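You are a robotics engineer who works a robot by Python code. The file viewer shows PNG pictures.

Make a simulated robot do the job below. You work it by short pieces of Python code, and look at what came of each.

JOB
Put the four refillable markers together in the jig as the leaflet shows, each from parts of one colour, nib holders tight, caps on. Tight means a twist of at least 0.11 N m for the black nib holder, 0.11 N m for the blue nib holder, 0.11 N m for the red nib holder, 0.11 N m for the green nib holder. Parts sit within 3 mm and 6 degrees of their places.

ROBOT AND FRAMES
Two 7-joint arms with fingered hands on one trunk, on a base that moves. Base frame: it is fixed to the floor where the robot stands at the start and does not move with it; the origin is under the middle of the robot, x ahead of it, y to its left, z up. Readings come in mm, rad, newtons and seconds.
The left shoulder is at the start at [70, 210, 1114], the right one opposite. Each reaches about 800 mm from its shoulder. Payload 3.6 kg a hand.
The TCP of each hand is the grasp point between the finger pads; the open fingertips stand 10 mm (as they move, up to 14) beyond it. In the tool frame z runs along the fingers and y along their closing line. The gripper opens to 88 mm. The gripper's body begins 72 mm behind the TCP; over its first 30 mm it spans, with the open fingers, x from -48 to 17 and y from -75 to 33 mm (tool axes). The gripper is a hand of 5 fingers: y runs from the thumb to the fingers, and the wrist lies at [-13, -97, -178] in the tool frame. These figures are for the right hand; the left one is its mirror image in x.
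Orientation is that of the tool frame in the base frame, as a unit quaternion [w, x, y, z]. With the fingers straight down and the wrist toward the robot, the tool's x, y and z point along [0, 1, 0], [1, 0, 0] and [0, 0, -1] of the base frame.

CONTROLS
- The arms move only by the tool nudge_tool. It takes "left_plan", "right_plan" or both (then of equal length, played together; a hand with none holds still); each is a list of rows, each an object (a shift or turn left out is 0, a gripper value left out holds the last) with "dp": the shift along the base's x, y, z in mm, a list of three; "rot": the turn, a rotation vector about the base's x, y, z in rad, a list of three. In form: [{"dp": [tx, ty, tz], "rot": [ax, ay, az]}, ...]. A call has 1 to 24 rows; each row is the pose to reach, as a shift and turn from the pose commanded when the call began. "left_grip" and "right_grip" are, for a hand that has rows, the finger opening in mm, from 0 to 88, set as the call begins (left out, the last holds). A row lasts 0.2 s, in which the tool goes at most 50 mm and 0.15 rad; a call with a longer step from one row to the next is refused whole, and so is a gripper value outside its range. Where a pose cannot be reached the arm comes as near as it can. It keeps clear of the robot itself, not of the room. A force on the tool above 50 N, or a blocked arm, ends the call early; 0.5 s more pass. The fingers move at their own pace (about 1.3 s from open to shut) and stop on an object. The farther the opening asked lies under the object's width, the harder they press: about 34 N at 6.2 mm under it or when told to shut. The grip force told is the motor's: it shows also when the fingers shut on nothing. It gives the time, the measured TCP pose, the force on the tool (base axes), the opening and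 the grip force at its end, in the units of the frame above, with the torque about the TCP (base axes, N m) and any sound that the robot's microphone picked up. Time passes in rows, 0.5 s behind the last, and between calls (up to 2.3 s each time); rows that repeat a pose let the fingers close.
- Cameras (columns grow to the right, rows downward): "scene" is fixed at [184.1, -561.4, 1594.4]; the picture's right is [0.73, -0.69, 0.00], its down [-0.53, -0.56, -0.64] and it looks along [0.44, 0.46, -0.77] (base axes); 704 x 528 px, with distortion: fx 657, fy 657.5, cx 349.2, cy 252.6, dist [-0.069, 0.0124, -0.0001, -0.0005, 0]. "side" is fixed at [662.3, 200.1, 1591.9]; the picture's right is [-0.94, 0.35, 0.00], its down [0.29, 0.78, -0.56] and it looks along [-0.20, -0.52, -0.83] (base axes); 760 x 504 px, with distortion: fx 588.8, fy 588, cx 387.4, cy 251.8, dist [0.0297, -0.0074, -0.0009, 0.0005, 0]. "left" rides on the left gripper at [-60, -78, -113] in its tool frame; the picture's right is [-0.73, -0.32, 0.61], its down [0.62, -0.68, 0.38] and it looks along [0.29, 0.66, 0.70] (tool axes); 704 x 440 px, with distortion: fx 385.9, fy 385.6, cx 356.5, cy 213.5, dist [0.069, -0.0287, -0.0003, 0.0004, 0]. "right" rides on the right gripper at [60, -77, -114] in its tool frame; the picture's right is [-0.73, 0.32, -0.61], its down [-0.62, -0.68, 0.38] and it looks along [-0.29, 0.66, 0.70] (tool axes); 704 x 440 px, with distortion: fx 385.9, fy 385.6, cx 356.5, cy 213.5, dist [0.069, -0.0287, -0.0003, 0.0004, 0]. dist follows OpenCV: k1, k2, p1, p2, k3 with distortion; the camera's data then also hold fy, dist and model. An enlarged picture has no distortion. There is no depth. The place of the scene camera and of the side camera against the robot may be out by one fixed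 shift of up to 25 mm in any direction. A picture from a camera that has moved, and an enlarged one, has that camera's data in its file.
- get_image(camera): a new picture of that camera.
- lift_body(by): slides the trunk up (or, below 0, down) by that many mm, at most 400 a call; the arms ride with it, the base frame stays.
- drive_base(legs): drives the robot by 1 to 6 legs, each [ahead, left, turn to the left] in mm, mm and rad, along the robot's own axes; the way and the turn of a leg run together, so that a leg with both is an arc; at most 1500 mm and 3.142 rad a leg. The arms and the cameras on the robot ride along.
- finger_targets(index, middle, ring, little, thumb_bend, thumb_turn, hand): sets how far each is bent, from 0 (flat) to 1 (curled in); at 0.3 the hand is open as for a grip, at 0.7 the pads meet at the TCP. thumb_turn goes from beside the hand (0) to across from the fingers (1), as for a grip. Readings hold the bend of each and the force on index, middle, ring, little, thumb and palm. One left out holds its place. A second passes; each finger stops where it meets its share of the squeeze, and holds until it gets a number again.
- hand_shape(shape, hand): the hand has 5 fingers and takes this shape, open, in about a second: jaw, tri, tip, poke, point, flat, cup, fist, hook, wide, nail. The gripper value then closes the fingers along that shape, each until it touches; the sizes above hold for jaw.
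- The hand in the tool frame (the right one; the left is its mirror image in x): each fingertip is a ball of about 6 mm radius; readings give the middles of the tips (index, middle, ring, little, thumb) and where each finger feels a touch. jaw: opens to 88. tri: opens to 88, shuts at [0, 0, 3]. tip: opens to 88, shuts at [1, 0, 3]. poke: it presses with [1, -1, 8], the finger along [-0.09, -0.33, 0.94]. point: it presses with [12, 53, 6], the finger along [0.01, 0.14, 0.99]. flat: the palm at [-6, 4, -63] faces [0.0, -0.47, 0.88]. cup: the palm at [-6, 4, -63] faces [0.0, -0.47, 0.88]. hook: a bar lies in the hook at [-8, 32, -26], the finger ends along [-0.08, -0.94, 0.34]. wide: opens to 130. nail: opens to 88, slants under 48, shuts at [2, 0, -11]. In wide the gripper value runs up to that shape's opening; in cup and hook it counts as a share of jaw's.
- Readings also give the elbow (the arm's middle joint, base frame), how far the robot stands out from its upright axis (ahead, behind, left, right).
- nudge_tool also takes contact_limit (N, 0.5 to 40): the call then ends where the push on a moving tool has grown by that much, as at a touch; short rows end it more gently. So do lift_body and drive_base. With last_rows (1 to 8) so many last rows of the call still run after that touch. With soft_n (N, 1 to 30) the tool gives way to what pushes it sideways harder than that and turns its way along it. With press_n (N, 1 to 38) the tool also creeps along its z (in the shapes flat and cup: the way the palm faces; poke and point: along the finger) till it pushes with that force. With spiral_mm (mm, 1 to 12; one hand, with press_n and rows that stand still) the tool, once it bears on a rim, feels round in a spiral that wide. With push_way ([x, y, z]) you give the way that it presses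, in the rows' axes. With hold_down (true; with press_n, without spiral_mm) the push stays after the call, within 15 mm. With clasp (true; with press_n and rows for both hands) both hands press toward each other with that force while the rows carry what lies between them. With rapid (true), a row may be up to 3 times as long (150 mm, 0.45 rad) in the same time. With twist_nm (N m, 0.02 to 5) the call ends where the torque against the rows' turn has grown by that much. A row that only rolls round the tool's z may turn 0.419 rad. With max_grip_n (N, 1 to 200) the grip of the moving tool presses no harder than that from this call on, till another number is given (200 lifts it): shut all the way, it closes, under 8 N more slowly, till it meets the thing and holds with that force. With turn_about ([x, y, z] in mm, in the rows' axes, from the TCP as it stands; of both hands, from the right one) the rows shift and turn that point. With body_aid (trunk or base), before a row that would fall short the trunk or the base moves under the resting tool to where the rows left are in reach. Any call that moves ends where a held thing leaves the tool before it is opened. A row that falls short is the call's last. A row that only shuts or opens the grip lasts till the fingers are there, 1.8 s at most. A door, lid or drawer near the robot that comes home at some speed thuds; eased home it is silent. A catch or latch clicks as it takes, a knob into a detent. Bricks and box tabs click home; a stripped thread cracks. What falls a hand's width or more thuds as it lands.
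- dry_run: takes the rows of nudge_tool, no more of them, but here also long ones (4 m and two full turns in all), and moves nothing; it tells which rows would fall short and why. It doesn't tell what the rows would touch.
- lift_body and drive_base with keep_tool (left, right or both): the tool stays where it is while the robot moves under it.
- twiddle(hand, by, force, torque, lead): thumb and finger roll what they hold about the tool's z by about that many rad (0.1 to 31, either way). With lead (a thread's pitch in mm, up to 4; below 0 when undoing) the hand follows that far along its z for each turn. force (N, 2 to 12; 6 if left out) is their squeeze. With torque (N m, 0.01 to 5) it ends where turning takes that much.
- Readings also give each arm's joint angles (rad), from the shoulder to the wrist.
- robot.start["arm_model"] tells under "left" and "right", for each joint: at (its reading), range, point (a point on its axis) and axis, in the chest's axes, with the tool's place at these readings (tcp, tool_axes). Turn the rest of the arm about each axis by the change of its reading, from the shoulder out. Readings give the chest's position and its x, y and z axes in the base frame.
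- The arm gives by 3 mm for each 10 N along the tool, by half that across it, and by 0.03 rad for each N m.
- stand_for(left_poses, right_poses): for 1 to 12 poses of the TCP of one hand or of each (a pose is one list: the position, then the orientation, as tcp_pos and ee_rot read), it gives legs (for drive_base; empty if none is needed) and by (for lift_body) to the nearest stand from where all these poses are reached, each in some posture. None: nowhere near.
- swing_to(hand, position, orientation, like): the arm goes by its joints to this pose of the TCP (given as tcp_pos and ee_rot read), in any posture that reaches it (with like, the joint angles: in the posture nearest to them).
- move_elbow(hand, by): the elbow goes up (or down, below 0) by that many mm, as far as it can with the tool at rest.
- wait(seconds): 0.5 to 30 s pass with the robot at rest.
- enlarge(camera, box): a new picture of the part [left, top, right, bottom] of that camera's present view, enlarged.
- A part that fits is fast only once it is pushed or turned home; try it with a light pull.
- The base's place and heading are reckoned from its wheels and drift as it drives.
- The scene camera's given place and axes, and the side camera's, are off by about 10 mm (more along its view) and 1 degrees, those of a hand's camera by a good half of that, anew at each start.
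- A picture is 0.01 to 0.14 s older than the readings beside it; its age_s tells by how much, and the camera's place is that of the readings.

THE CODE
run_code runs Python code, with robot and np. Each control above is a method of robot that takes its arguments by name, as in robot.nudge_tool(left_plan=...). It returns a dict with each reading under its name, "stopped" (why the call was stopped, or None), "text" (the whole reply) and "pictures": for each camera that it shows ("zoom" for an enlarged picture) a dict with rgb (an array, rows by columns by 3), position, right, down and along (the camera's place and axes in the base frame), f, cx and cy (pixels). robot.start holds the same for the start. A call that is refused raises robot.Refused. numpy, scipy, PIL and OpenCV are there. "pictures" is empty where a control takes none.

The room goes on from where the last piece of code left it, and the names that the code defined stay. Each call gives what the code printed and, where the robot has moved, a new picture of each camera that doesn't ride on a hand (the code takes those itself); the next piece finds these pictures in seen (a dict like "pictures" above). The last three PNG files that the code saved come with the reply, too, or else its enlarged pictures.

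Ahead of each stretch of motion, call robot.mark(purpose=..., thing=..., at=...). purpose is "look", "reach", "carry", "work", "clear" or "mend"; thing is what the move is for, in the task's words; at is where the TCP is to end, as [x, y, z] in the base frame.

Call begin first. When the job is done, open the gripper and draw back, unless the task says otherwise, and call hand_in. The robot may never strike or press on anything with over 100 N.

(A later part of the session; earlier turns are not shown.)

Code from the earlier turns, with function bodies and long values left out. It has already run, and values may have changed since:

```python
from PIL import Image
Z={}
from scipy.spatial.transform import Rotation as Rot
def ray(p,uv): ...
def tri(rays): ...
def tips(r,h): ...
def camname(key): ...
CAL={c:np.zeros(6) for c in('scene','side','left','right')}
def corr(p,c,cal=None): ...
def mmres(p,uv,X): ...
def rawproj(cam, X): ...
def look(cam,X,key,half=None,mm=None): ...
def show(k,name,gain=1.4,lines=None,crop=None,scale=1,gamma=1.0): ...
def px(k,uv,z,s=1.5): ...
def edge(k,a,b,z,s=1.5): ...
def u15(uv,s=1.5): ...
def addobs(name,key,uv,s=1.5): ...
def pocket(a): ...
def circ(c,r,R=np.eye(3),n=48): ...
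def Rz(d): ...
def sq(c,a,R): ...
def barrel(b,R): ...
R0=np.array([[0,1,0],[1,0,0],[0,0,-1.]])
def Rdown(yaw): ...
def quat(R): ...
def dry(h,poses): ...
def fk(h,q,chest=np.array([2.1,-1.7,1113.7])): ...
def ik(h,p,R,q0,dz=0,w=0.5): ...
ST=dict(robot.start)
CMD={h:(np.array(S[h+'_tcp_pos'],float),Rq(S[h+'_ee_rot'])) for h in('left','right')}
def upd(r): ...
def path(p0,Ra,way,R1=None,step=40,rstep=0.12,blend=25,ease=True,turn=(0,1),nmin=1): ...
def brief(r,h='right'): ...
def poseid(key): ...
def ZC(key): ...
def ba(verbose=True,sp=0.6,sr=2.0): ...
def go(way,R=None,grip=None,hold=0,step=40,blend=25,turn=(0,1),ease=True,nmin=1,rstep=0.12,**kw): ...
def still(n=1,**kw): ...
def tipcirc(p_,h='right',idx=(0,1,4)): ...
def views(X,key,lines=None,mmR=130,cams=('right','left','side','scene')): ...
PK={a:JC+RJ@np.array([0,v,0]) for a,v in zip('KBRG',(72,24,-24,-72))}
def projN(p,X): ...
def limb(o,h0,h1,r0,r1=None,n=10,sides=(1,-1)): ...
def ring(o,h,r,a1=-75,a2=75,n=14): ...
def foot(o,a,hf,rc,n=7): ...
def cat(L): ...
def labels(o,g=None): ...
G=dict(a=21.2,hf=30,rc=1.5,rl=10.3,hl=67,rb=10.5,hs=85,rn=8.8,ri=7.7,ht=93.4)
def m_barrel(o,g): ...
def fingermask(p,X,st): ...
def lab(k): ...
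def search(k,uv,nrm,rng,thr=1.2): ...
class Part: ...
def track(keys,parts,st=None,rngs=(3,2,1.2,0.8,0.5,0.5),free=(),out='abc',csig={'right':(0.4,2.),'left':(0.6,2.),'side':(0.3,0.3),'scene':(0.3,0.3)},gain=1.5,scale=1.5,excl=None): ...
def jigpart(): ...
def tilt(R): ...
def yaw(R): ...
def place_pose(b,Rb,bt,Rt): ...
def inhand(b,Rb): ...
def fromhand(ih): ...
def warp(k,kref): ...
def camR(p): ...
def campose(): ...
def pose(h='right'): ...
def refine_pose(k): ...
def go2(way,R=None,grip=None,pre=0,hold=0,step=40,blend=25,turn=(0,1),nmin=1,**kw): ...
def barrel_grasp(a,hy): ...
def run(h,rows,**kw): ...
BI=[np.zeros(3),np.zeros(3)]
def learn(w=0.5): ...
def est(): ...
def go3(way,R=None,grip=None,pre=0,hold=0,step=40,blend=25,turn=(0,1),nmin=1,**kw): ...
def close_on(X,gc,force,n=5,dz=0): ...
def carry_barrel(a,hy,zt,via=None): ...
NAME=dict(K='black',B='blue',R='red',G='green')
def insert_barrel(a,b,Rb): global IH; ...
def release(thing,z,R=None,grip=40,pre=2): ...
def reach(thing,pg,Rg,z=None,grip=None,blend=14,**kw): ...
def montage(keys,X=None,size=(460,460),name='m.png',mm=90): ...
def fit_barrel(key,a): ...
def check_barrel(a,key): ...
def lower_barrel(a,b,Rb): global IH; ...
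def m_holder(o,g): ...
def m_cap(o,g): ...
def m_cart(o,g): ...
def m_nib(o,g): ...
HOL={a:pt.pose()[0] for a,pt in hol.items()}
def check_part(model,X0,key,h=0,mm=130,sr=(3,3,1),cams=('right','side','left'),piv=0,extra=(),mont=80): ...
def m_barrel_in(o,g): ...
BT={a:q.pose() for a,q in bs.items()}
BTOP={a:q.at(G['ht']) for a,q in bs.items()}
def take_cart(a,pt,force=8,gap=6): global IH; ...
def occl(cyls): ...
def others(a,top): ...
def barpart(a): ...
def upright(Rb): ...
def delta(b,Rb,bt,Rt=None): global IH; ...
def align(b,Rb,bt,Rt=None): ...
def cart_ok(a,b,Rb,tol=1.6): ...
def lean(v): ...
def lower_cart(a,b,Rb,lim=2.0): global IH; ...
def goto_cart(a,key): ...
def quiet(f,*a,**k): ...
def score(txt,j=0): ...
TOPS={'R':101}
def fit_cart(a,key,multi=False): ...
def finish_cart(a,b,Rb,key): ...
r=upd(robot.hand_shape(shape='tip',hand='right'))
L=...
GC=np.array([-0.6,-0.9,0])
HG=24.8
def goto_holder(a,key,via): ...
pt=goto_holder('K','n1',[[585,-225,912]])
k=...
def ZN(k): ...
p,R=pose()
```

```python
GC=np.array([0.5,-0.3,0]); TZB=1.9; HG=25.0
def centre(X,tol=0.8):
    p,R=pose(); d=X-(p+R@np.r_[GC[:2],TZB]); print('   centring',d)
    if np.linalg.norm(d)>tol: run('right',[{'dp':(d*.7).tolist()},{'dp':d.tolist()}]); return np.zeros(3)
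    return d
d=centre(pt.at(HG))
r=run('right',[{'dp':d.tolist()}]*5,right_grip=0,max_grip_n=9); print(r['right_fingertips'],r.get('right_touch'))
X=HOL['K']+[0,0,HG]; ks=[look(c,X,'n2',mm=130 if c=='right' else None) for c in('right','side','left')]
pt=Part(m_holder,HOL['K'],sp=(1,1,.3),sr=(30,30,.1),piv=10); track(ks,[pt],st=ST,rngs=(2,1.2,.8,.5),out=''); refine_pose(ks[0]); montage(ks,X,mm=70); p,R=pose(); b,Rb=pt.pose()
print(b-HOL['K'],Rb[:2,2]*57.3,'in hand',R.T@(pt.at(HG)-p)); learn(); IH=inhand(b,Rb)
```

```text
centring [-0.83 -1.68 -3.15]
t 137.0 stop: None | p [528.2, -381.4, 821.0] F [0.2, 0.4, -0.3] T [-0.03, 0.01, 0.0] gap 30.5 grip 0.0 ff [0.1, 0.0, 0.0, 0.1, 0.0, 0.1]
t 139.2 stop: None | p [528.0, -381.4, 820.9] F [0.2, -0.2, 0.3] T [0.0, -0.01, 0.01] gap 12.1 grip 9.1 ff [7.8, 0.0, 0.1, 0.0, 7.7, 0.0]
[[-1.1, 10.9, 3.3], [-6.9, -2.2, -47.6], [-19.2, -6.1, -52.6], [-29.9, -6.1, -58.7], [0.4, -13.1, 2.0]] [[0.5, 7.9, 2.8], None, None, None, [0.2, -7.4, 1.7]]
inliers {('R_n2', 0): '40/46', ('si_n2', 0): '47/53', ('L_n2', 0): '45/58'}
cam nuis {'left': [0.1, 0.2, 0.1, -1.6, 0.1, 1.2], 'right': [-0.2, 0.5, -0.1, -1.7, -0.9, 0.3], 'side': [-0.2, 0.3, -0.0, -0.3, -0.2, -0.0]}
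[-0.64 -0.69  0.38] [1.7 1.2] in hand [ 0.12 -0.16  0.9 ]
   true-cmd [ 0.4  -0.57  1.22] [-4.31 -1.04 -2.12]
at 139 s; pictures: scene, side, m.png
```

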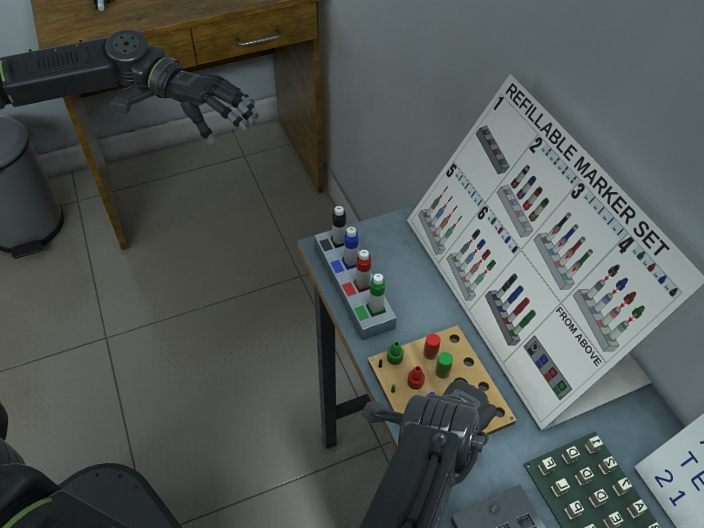

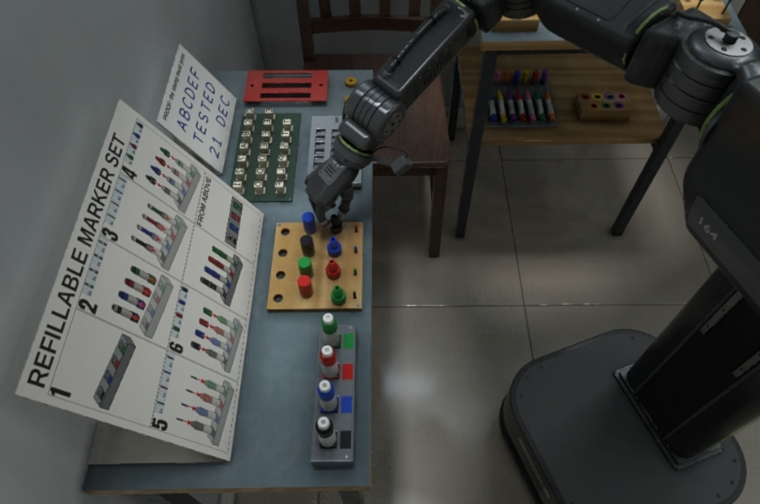

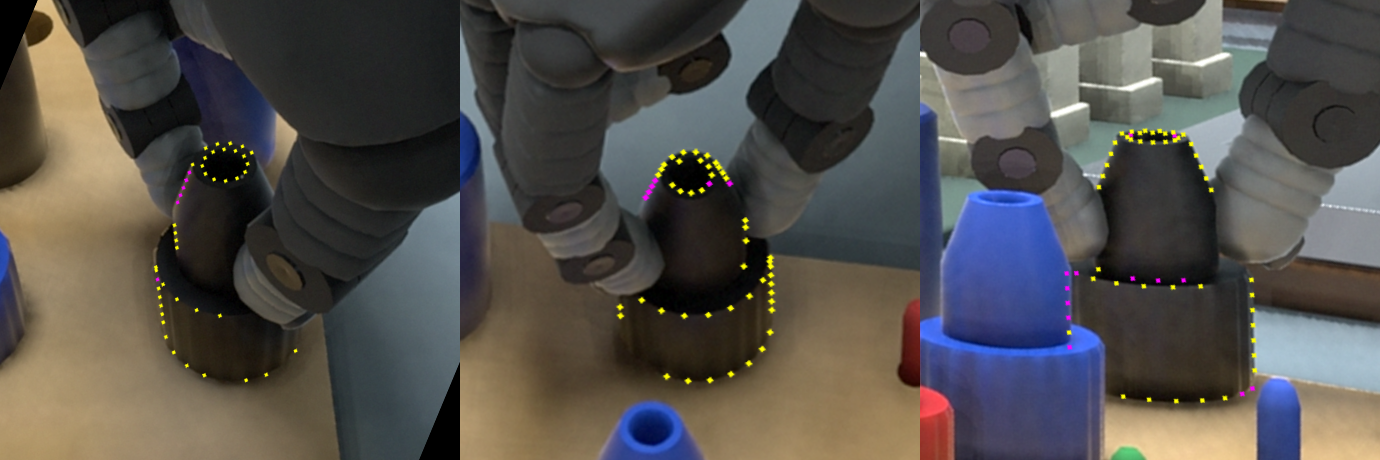

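```python
def carry_holder(a,hy=5):
    b,Rb=fromhand(IH); p,R=est(); Rt=Rdown(hy); tg=BTOP[a]+[0,0,10.5]-Rt@IH[0]; zt=tg[2]+12
    robot.mark(purpose='carry',thing=NAME[a]+' nib holder',at=[float(tg[0]),float(tg[1]),float(tg[2]-12)])
    BI[0][:]=[0.2,-0.8,0.5]
    r=go3([[p[0],p[1],zt],[tg[0],tg[1],zt],tg],Rt,blend=30,turn=(.3,.9),step=35); print(r['right_fingertips'][0],r['right_fingertips'][4])
def fit_held(model,a,key,tpart,thts,cyl,piv,hmid,label,mont=75,sr=(80,80,.1),starts=None,st=True,sp=3,init=None):
    """fit the held part and its target; thts = height on the target that is the reference"""
    b,Rb=fromhand(IH) if init is None else init; X=b+Rb[:,2]*hmid
    ks=[look('right',X,key,mm=130),look('left',X,key),look('side',X,key),look('left',X-[0,0,30],key+'w',mm=240)]
    ex=occl(cyl+others(a,TOPS)); best=None
    for l,o in starts or [((0,0),(0,0,0)),((4,0),(0,0,0)),((-4,0),(0,0,0)),((0,4),(0,0,0)),((0,-4),(0,0,0)),((0,0),(0,0,2)),((0,0),(0,0,-2))]:
        R1=lean(l)@Rb; held=Part(model,b+o+(Rb[:,2]-R1[:,2])*piv,R1,sp=sp,sr=sr,piv=piv); tg=tpart()
        _,txt=quiet(track,ks,[held,tg,jigpart()],st=ST if st else None,out='',excl=ex); s=score(txt)
        if best is None or s[0]>best[0][0]: best=(s,held,tg,track.nu,track.ims,score(txt,1))
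        if s[0]>0.82*s[1]: break
    s,held,tg,track.nu,track.ims,s1=best; refine_pose(ks[0]); montage(ks[:3],X,mm=mont,size=(420,420))
    b,Rb=held.pose(); p,R=pose(); tp=tg.at(thts); print(s,s1,label,b-tp,'lean',Rb[:2,2]*57.3,'| grip in hand',R.T@(held.at(piv)-p),R.T@Rb[:,2]*57.3); learn(); fit_held.ok=s[0]>0.72*s[1]; fit_held.tg=tg; return b,Rb,tp
def m_barrel_c(o,g):
    return cat([limb(o,g['hf']+6,g['hl']-2,g['rl'],n=12),limb(o,g['hl']+2,g['hs']-2,g['rb'],n=8),ring(o,g['hl'],g['rb'],n=16),limb(o,86,92,g['rn'],n=3)])
def fit_holder(a,key,**k):
    b,Rb,tp=fit_held(m_holder,a,key,lambda:Part(m_barrel_c,*BT[a],sp=(.3,.3,.15),sr=(6,6,.1)),G['ht'],[(0,11.7,0,17.5),(0,7.8,17.5,30),(1,10.6,0,85)],HG,8,'holder foot - mouth',**k); BTOP[a]=tp; return b,Rb
carry_holder('K'); b,Rb=fit_holder('K','n3')
```

```text
t 143.6 stop: None | p [648.7, -43.1, 917.7] F [-0.1, -0.6, 0.6] T [-0.02, -0.04, 0.0] gap 12.1 grip 9.4 ff [7.6, 0.0, 0.0, 0.1, 7.4, 0.0]
   rows 16 err [ 0.59 -0.46 -2.29] rot err mrad [2.97 0.76 4.35]
[-1.1, 10.9, 3.3] [0.4, -13.1, 2.0]
(205, 238) (190, 206) holder foot - mouth [ 0.38 -0.3  10.24] lean [1.77 0.63] | grip in hand [ 0.71 -0.74 -0.46] [  0.6    1.89 -57.27]
   true-cmd [ 1.14 -1.78 -1.08] [-1.51 -0.56  1.91]
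at 144 s; pictures: scene, side, m.png
```

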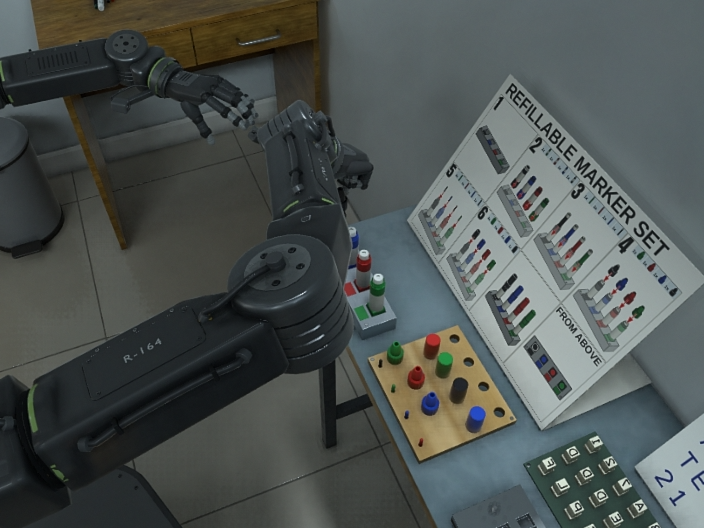

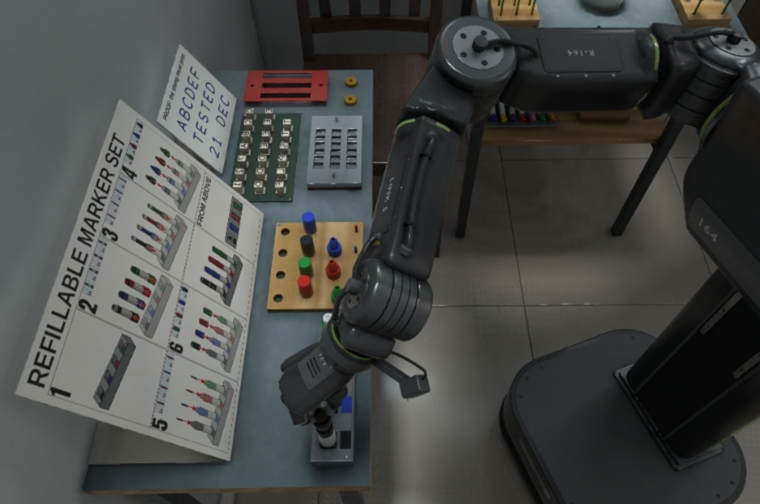

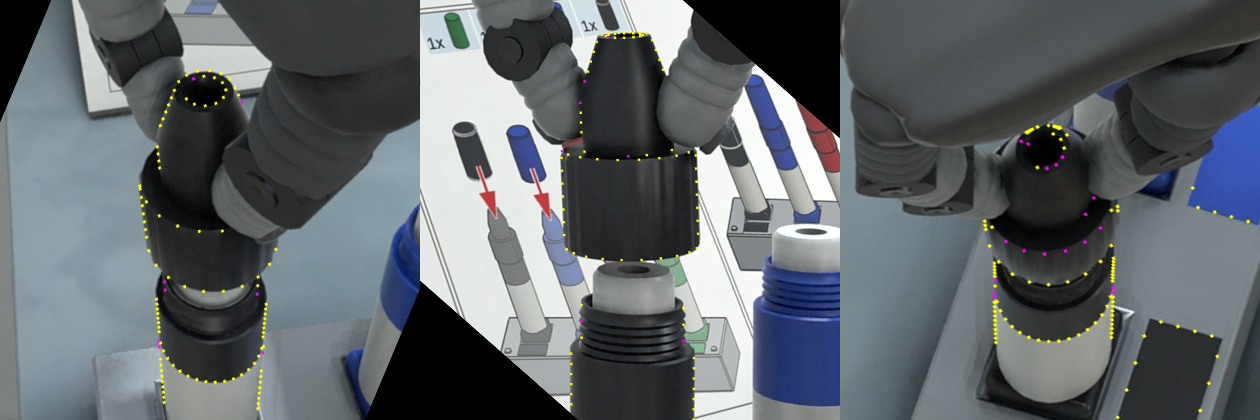

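```python
def set_holder(a,b,Rb,lim=3):
    h=(b-BTOP[a])[2]; h1=min(h,8.); d,rv=delta(b,Rb,BTOP[a]+[0,0,h1])
    return run('right',[{'dp':(d+[0,0,-z]).tolist(),'rot':rv.tolist()} for z in [0,2,4.5]+list(np.arange(6.5,h1+9.5,1.2))],contact_limit=lim)
r=set_holder('K',b,Rb); b,Rb=fit_holder('K','n4')
```

```text
t 146.7 stop: stopped in row 13 (right hand): the force on the tool changed by as much as was asked; the commanded pose now lies on the row's line, as far along as the tool got | p [648.2, -41.9, 902.8] F [1.4, 0.4, 2.6] T [-0.01, -0.05, -0.01] gap 12.2 grip 9.1 ff [8.1, 0.0, 0.0, 0.0, 8.1, 0.1]
(182, 218) (178, 195) holder foot - mouth [ 0.1   0.17 -3.93] lean [-0.22  0.45] | grip in hand [ 0.64 -0.47 -0.69] [  0.82   1.73 -57.27]
   true-cmd [ 1.01 -1.24 -0.07] [-5.86 -1.26  3.03]
at 147 s; pictures: scene, side, m.png
```

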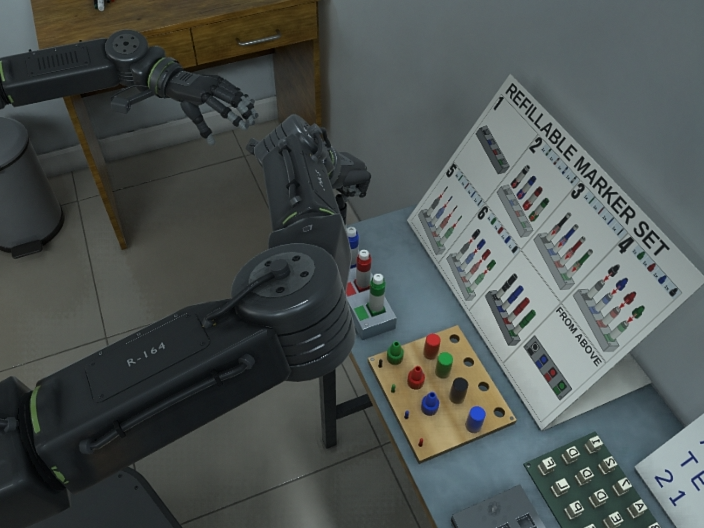

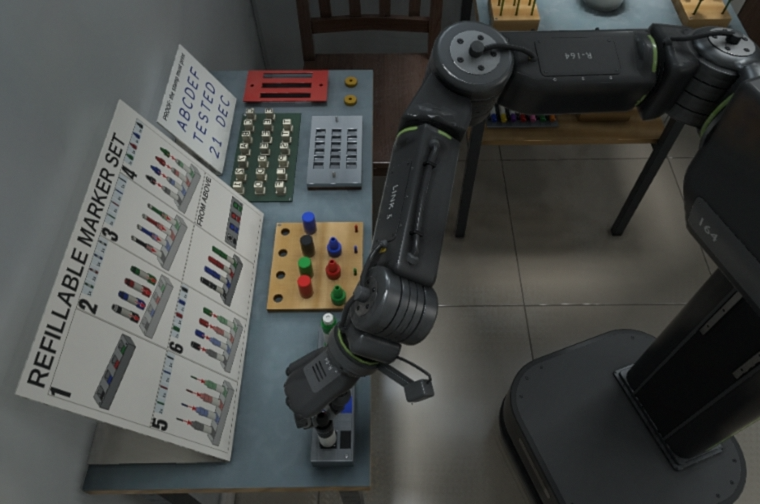

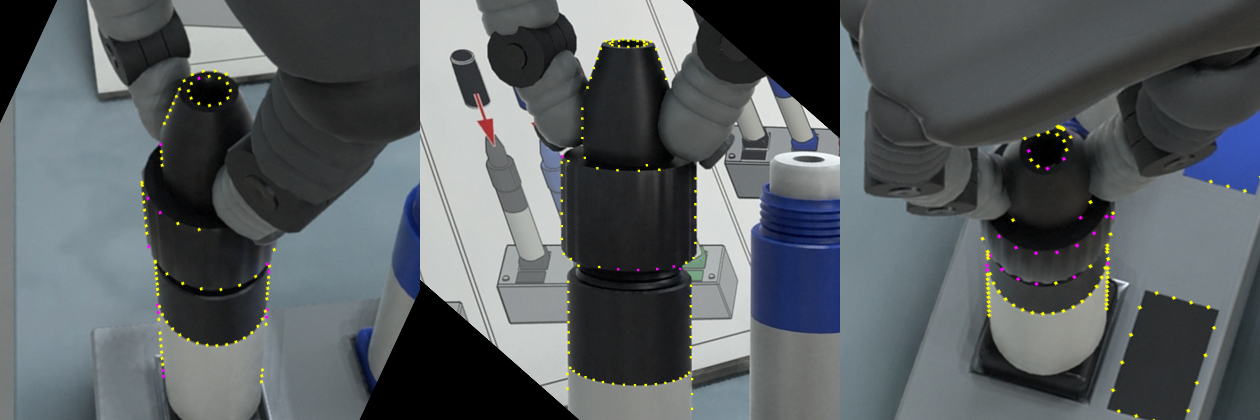

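```python
robot.mark(purpose='work',thing='black nib holder',at=[648.,-42.,901.])
def twid(**kw):
    p0=pose()[0]; r=upd(robot.twiddle(hand='right',**kw)); brief(r); print('   ',{k:v for k,v in r.items() if not k.startswith(('left','right','chest','pict','trunk','robot','stands','text','time'))}); print('   ',r['right_fingertips'][0],r['right_fingertips'][4],'moved',pose()[0]-p0); return r
r=twid(by=6.28,force=6,torque=0.14,lead=0.5); print(r['text'][:600])
def seat(a,key,dz=-6):
    b,Rb=fit_holder(a,key,init=(BTOP[a]+[0,0,dz],np.eye(3)),sp=(.5,.5,3),sr=(20,20,.1),starts=[((0,0),(0,0,0)),((0,0),(0,0,2)),((0,0),(0,0,-2))]); return b,Rb
b,Rb=seat('K','n5')
```

```text
t 165.3 stop: None | p [648.4, -41.2, 900.4] F [-0.1, -0.2, 0.5] T [0.01, 0.06, 0.0] gap 19.9 grip 0.0 ff [0.0, 0.0, 0.1, 0.0, 0.0, 0.1]
    {'stopped': None, 'fingers rolled': 6.353, 'strokes': 9}
    [3.4, 15.3, 4.4] [-3.7, -16.4, 2.3] moved [0.34 0.73 0.77]
time_s: 165.3
left_tcp_pos: [597.9, 167.0, 935.2]
left_ee_rot: [0.336, 0.926, 0.164, 0.058]
left_force: [0.0, 1.0, -0.4]
left_wrist_torque: [-0.03, -0.05, 0.02]
left_finger_gap: 87.8
left_grip_force: 0.1
left_shape: jaw
left_bend: [0.3, 0.3, 0.3, 0.3, 0.3, 0.97]
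left_finger forces: [0.0, 0.0, 0.1, 0.0, 0.1, 0.0]
left_fingertips: [[-4.8, 48.7, 2.3], [9.5, 49.4, 2.7], [23.5, 49.6, 0.0], [35.6, 48.2, -16.4], [0.6, -49.7, 1.2]]
left_joint angles: [1.096, 0.899, -1.134, 1.354, 2.552, -0.85, -1.381]
left_elbow: [263.7, 434.0, 1022.7]
right_tcp_pos: [648.4, -41.2, 900.4]
right_ee_rot: [0.009, 0.674, 
(212, 243) (182, 190) holder foot - mouth [-0.12  0.08 -5.64] lean [0.14 0.13] | grip in hand [-0.43 -0.14  1.05] [  0.46   1.98 -57.26]
   true-cmd [ 0.93 -0.77 -0.01] [-6.28 -0.13  0.38]
at 165 s; pictures: scene, side, m.png
```

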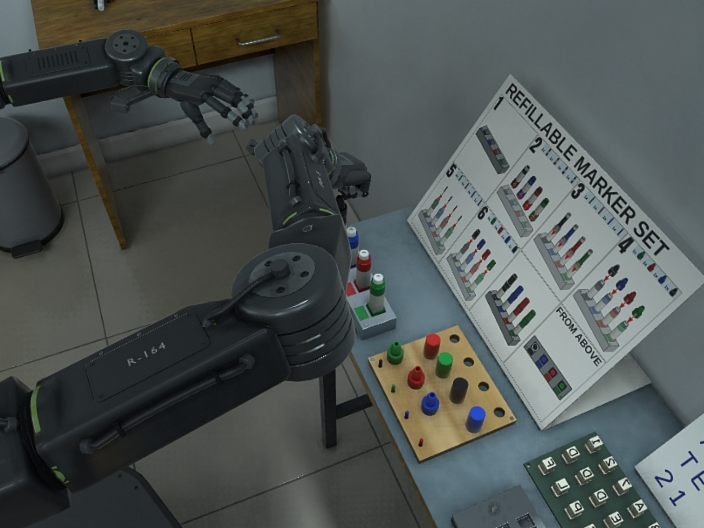

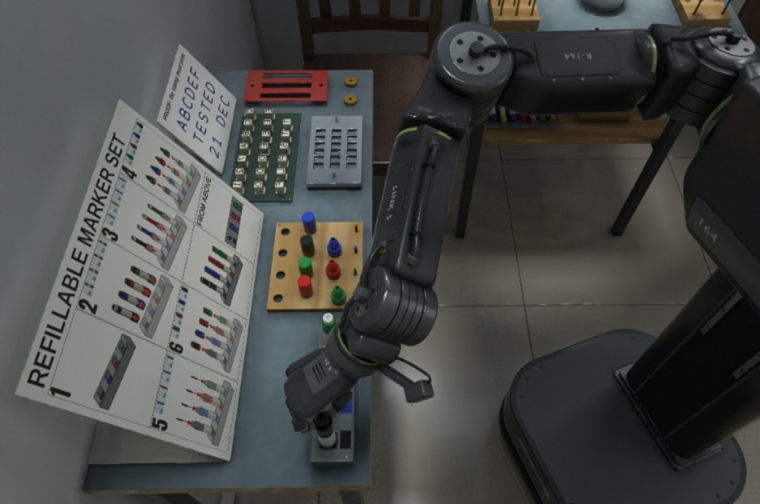

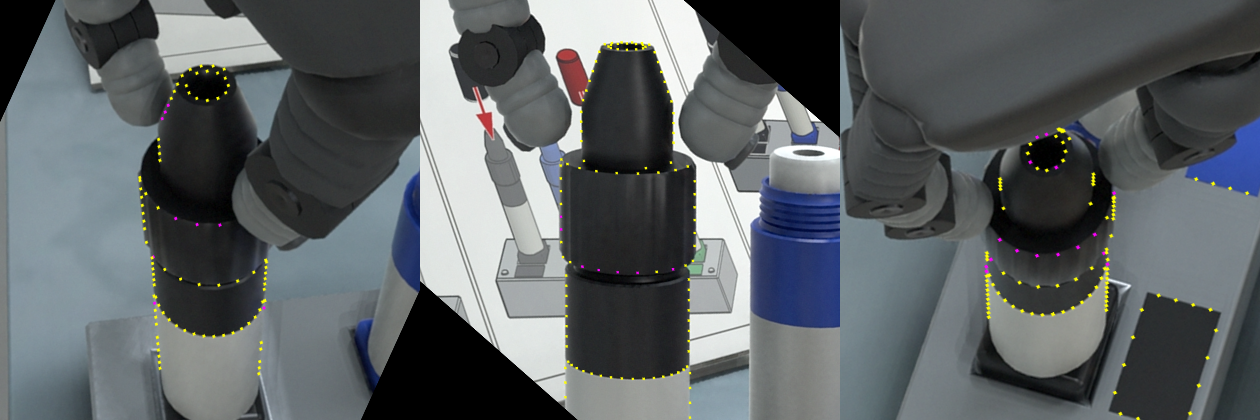

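```python
r=twid(by=13,force=6,torque=0.15,lead=1.7)
b,Rb=seat('K','n6',-7.5)
```

```text
t 213.4 stop: None | p [645.1, -43.2, 896.8] F [0.0, 0.9, -0.4] T [-0.01, 0.03, -0.02] gap 15.7 grip 0.2 ff [0.0, 0.1, 0.0, 0.0, 0.0, 0.0]
    {'stopped': None, 'fingers rolled': 13.003, 'strokes': 16}
    [1.2, 13.3, 3.0] [0.3, -15.1, 2.2] moved [-1.26 -2.37 -4.01]
(196, 214) (178, 186) holder foot - mouth [ 0.    0.14 -8.38] lean [-1.12  0.58] | grip in hand [ 1.3  -0.45 -0.46] [  1.07   0.21 -57.29]
   true-cmd [-0.77 -2.59 -4.37] [   6.36    5.75 -508.81]
at 213 s; pictures: scene, side, m.png
```

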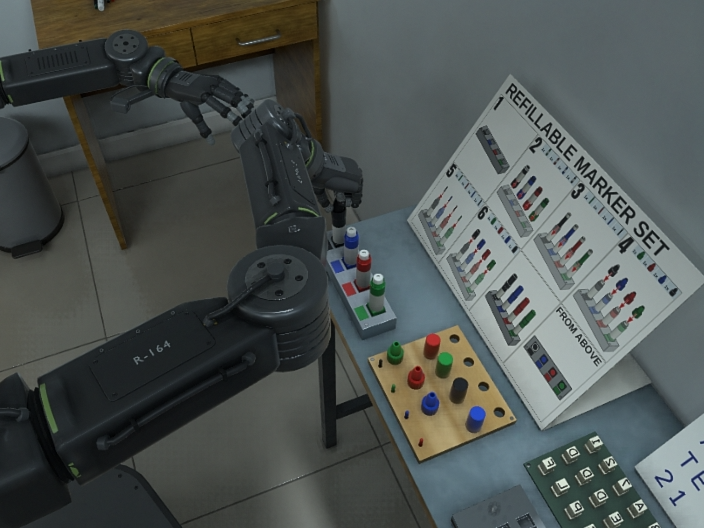

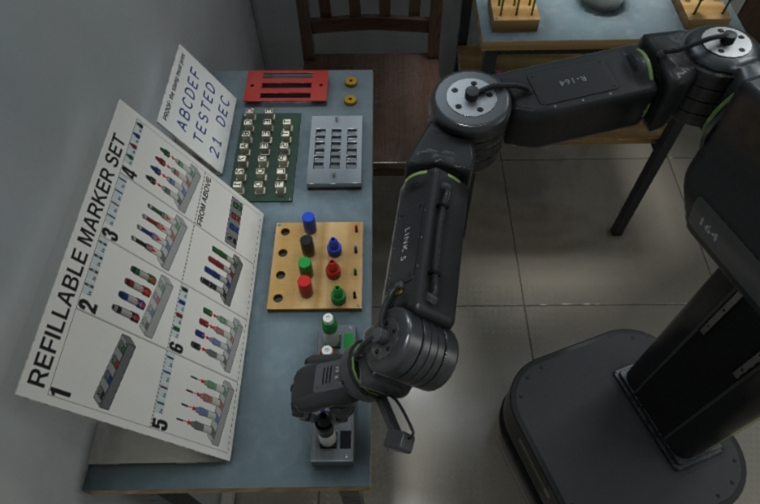

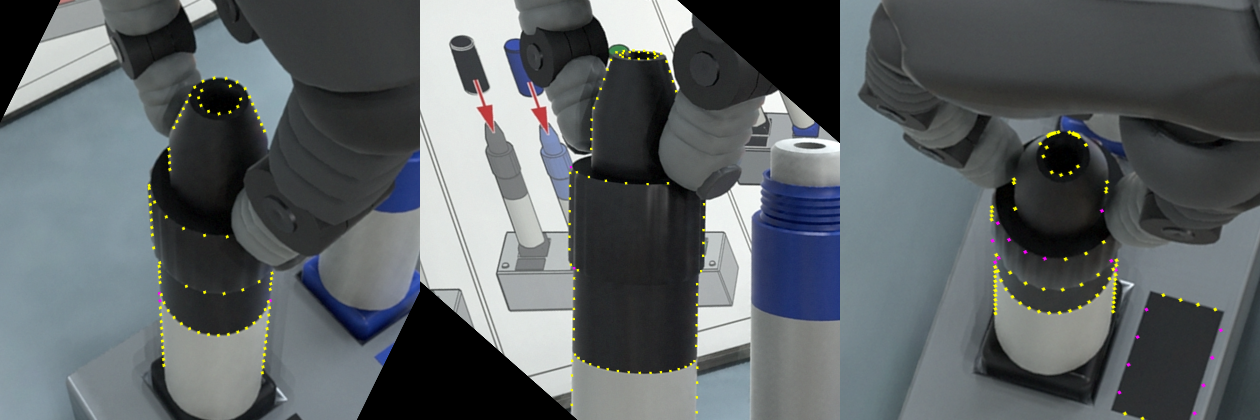

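```python
print(r['text'][r['text'].index('right_tcp'):]); print(yaw(pose()[1]@R0.T)); print(fit_held.tg.pose()[0]-PK['K'],fit_held.tg.pose()[1][:2,2]*57.3)
Image.fromarray(track.ims['L_n6w']).save('a.png')
```

```text
right_tcp_pos: [645.1, -43.2, 896.8]
right_ee_rot: [0.007, 0.839, 0.544, 0.015]
right_force: [0.0, 0.9, -0.4]
right_mean force: [-0.2, -2.79, 0.21]
right_wrist_torque: [-0.01, 0.03, -0.02]
right_finger_gap: 15.7
right_grip_force: 0.2
right_shape: tip
right_bend: [0.63, 0.93, 0.95, 0.96, 0.63, 1.0]
right_finger forces: [0.0, 0.1, 0.0, 0.0, 0.0, 0.0]
right_fingertips: [[1.2, 13.3, 3.0], [-7.0, -3.6, -40.0], [-20.9, -6.2, -46.8], [-29.8, -6.3, -52.6], [0.3, -15.1, 2.2]]
right_joint angles: [1.55, 0.239, -1.66, 1.295, 0.895, -1.422, 1.569]
right_elbow: [377.6, -255.1, 1102.2]
trunk travel left (down, up): [-645.0, 295.0]
robot x, y, heading: [-1.9, -0.0, -0.003]
stands out: [682.0, 267.0, 506.0, 321.0]
chest position: [3.9, 1.1, 1109.9]
chest axes: [[1.0, 0.0001, -0.0035], [-0.0001, 1.0, -0.0011], [0.0035, 0.0011, 1.0]]
fingers rolled: 13.003
strokes: 16
-24.057052135702115
[  0.26   0.13 -23.9 ] [-0.5  -0.27]
at 213 s; pictures: a.png
```

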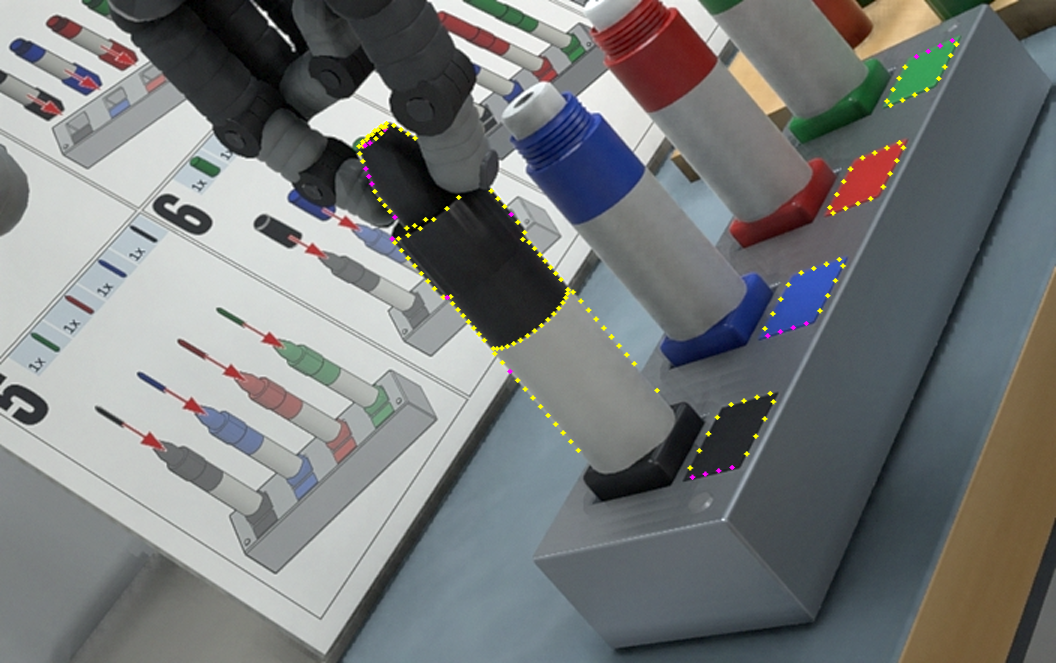

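```python
def resync():
    p,R=pose(); BI[0][:]=[0.3,-1.0,0]; BI[1][:]=[-0.004,0.001,0]; CMD['right']=(p-BI[0],Rot.from_rotvec(-BI[1]).as_matrix()@R)
resync()
AX=PK['K'].copy(); AX[:2]+=[0.3,0.1]; AX[2]=BTOP['K'][2]-8.3+25
Rg=Rdown(22); r=go3([AX-Rg@np.r_[GC[:2],TZB]],Rg,grip=23)
b,Rb=seat('K','n7',-8.3); p,R=pose(); print(R.T@(b+Rb[:,2]*25-p))
```

```text
t 215.7 stop: None | p [648.7, -41.6, 899.2] F [0.7, -0.6, 0.2] T [0.03, 0.05, 0.01] gap 21.3 grip 0.0 ff [0.0, 0.0, 0.0, 0.0, 0.0, 0.0]
   rows 9 err [-0.48 -0.38 -1.47] rot err mrad [-2.72  1.91 -0.55]
(203, 228) (177, 189) holder foot - mouth [ 0.01  0.06 -8.46] lean [-0.16  0.13] | grip in hand [ 0.37 -0.2   1.13] [  0.09  -0.16 -57.3 ]
   true-cmd [ 0.32 -1.4  -0.86] [-5.36 -1.9  -0.53]
[ 0.37 -0.2   1.13]
at 216 s; pictures: scene, side, m.png
```

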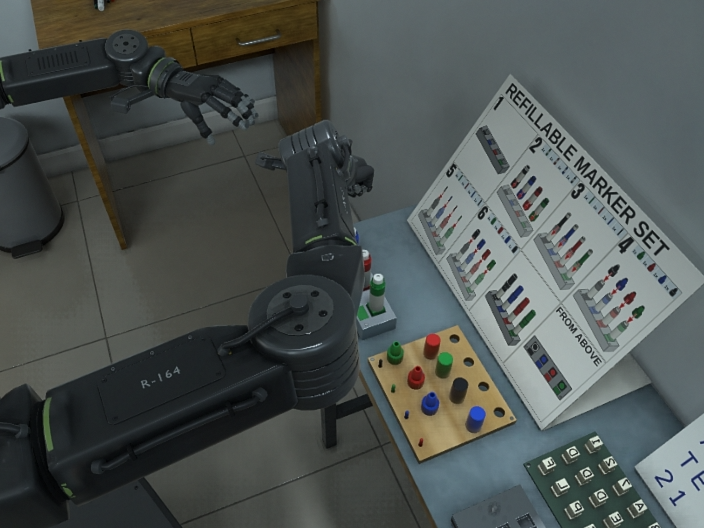

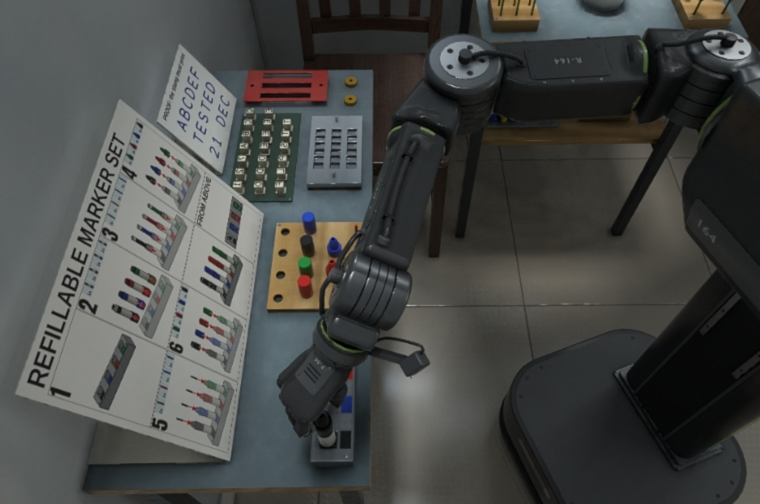

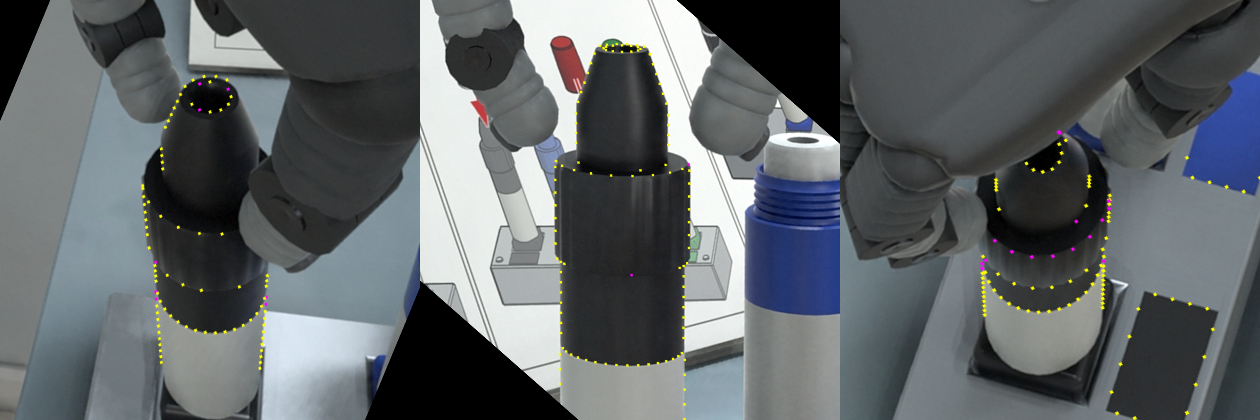

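```python
r=run('right',[{'dp':[0,0,0]}]*6,right_grip=0,max_grip_n=28); print(r['right_fingertips'][0],r['right_fingertips'][4],r.get('right_touch'))
def wrist(ang,n,tw):
    p,R=pose(); y0=yaw(R@R0.T); c=R@np.r_[GC[:2],0]
    rows=[{'dp':(c-Rz(-np.degrees(ang*i/n))@c).tolist(),'rot':[0,0,-ang*i/n]} for i in range(1,n+1)]
    cm=CMD['right']; r=run('right',rows,twist_nm=tw); y1=yaw(pose()[1]@R0.T)
    if r['stopped']: CMD['right']=(cm[0],Rz(y1-y0)@cm[1])
    print('   turned',round(y0-y1,1),r['right_fingertips'][0],r['right_fingertips'][4],r.get('right_touch'),{k:v for k,v in r.items() if 'sound' in k or 'heard' in k}); return r
r=wrist(0.66,22,0.15)
b,Rb=seat('K','n8',-8.4)
```

```text
t 217.8 stop: None | p [648.7, -41.5, 899.0] F [0.2, 0.7, 0.5] T [0.03, -0.02, 0.01] gap 9.5 grip 28.5 ff [25.3, 0.0, 0.1, 0.0, 25.2, 0.1]
[0.4, 11.8, 3.6] [-1.0, -8.1, 2.2] [[0.2, 10.4, 3.6], None, None, None, [0.4, -6.3, 1.6]]
t 222.0 stop: stopped in row 13 (right hand): the held thing left the tool; the commanded pose is now the measured one | p [652.1, -38.9, 899.5] F [6.7, 6.5, -1.2] T [0.0, -0.05, -0.01] gap 10.1 grip 28.0 ff [0.0, 0.0, 0.0, 0.0, 0.1, 0.1]
   turned 20.9 [2.9, -1.3, -1.1] [12.0, 18.8, -12.7] None {}
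(41, 67) (66, 132) holder foot - mouth [ 1.99  1.05 -9.7 ] lean [0.84 0.26] | grip in hand [-3.72 -4.27  3.03] [  0.42   0.75 -57.29]
   true-cmd [ 3.47  2.08 -0.19] [-1.03  0.88 -0.56]
at 223 s; pictures: scene, side, m.png
```

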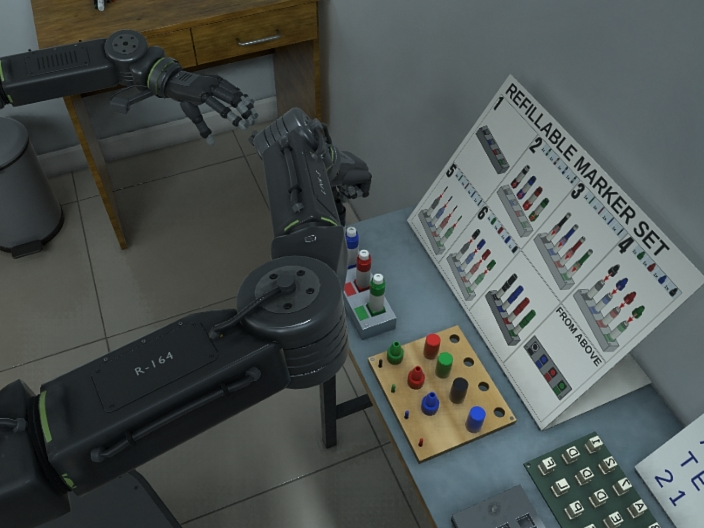

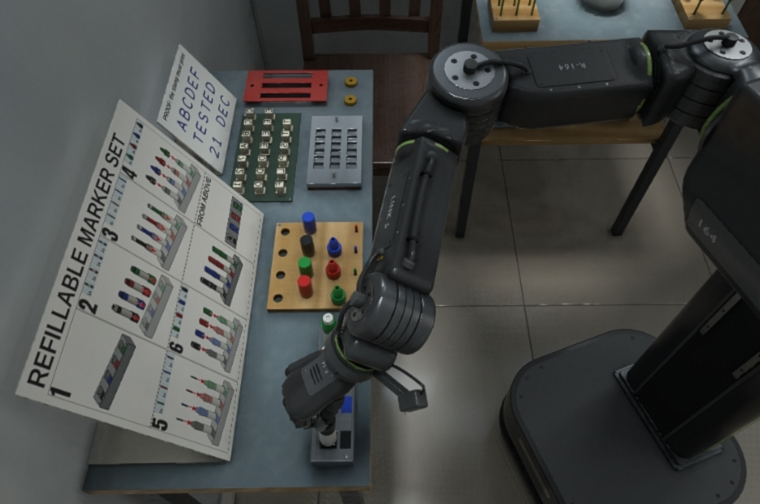

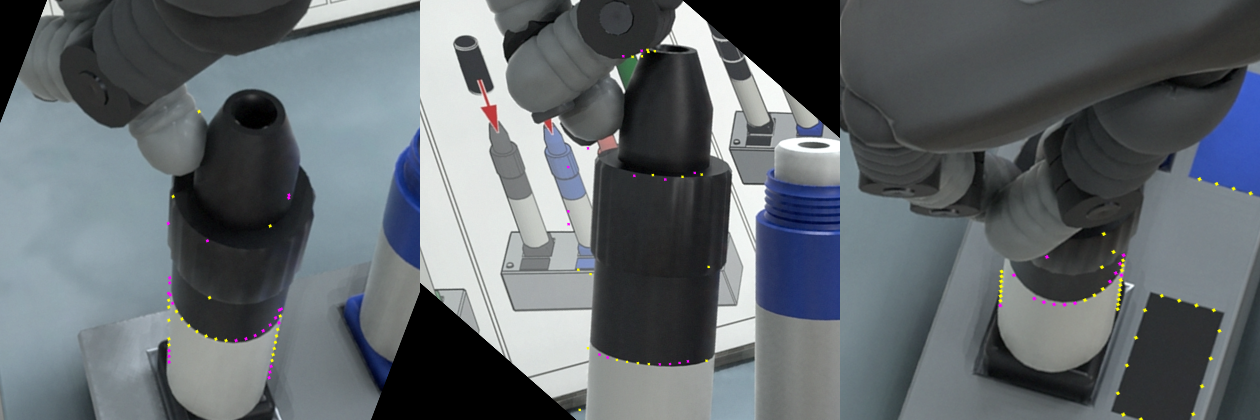

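```python
X=BTOP['K']+[0,0,0]
k=look('left',X,'m1',mm=190); show(k,'a.png',1.6,[circ(PK['K']+[0,0,h],11) for h in(10,60,90)],scale=1.3,gamma=.7)
k=look('right',X+[0,0,20],'m1',mm=130); show(k,'b.png',2,scale=1.3,gamma=.7)
k=look('scene',X+[0,0,20],'m1'); show(k,'c.png',2,scale=1,gamma=.7)
print(ST['right_bend'],ST['right_fingertips'])
```

```text
[0.74, 1.0, 1.0, 1.0, 0.96, 1.0] [[2.9, -1.3, -1.1], [-7.1, -2.0, -48.6], [-21.9, -4.2, -53.9], [-31.1, -3.9, -59.3], [12.0, 18.8, -12.7]]
at 223 s; pictures: a.png, b.png, c.png
```

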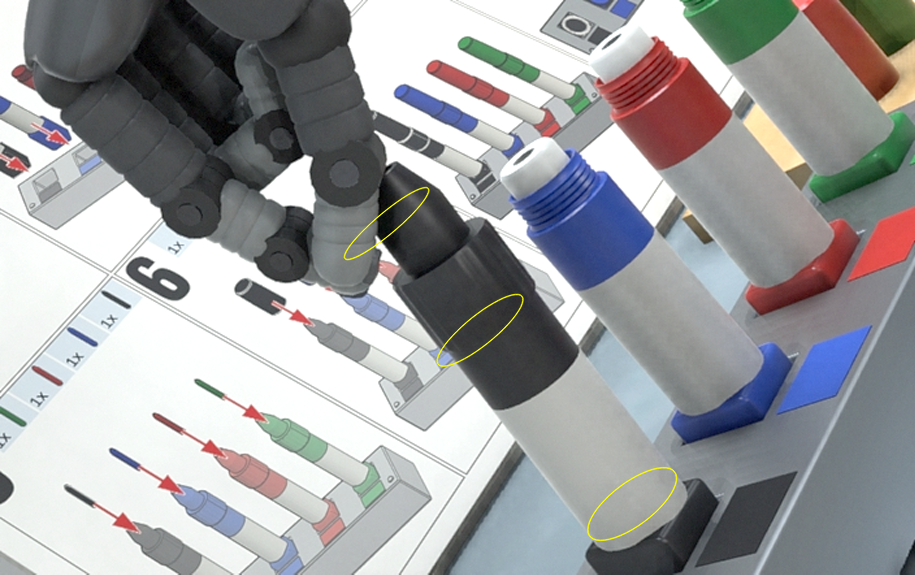

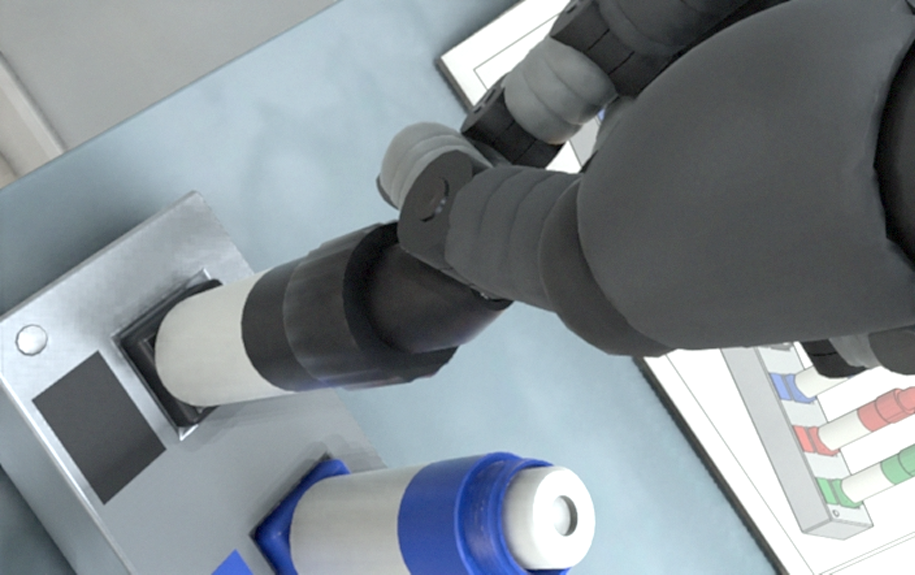

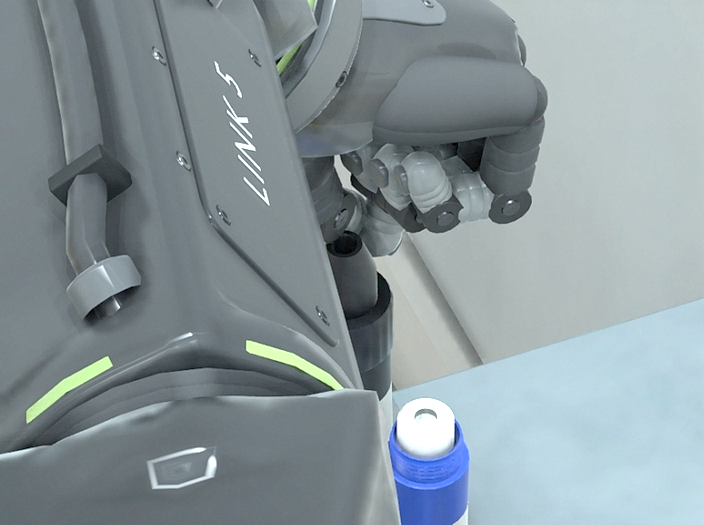

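```python
robot.mark(purpose='mend',thing='black nib holder',at=[660.,-32.,925.])
r=upd(robot.wait(seconds=0.5)); brief(r); print(r['right_mean force'],r['right_fingertips'],r.get('right_touch'),r['right_bend'])
def m_bh(o,g):
    X,T,V=m_holder(o-[0,0,84.4],g); return cat([m_barrel_c(o,g),(X+[0,0,84.4],T,V)])
ks=[look('left',BTOP['K']-[0,0,15],'m2',mm=210),look('right',BTOP['K'],'m2',mm=170),look('side',BTOP['K']-[0,0,20],'m2')]
q=Part(m_bh,PK['K']-[0,0,23.8],lean([-2.5,-1.5]),sp=(1,1,2),sr=(60,60,.1),piv=12); track(ks,[q,jigpart()],st=ST,out='a'); print(q.pose()[0]-PK['K'],q.pose()[1][:2,2]*57.3); refine_pose(ks[1]); p,R=pose(); print('holder top in hand',R.T@(q.at(122)-p),p)
```

```text
t 223.2 stop: None | p [650.2, -41.9, 899.6] F [1.9, 1.2, -1.4] T [0.02, -0.02, 0.01] gap 1.1 grip 27.3 ff [0.0, 0.0, 0.0, 0.0, 0.0, 0.0]
[2.42, 3.31, 1.15] [[1.2, 3.7, 1.2], [-7.9, -3.7, -42.4], [-21.0, -5.6, -48.2], [-29.6, -6.1, -53.6], [9.1, 5.3, -1.3]] None [0.71, 0.95, 0.97, 0.97, 0.74, 0.98]
inliers {('L_m2', 0): '97/104', ('L_m2', 1): '54/64', ('R_m2', 0): '79/93', ('R_m2', 1): '21/21', ('si_m2', 0): '53/56', ('si_m2', 1): '25/25'}
cam nuis {'left': [0.2, -0.9, 0.1, 1.9, 1.1, -0.2], 'right': [-0.2, 0.7, -0.3, -3.3, -0.9, -0.6], 'side': [0.1, 0.0, -0.0, -0.0, 0.1, -0.0]}
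[  1.01   0.   -22.57] [-3.03 -1.16]
holder top in hand [ -2.76  -8.45 -12.04] [649.99 -42.42 898.46]
at 223 s; pictures: scene, side, a.png
```

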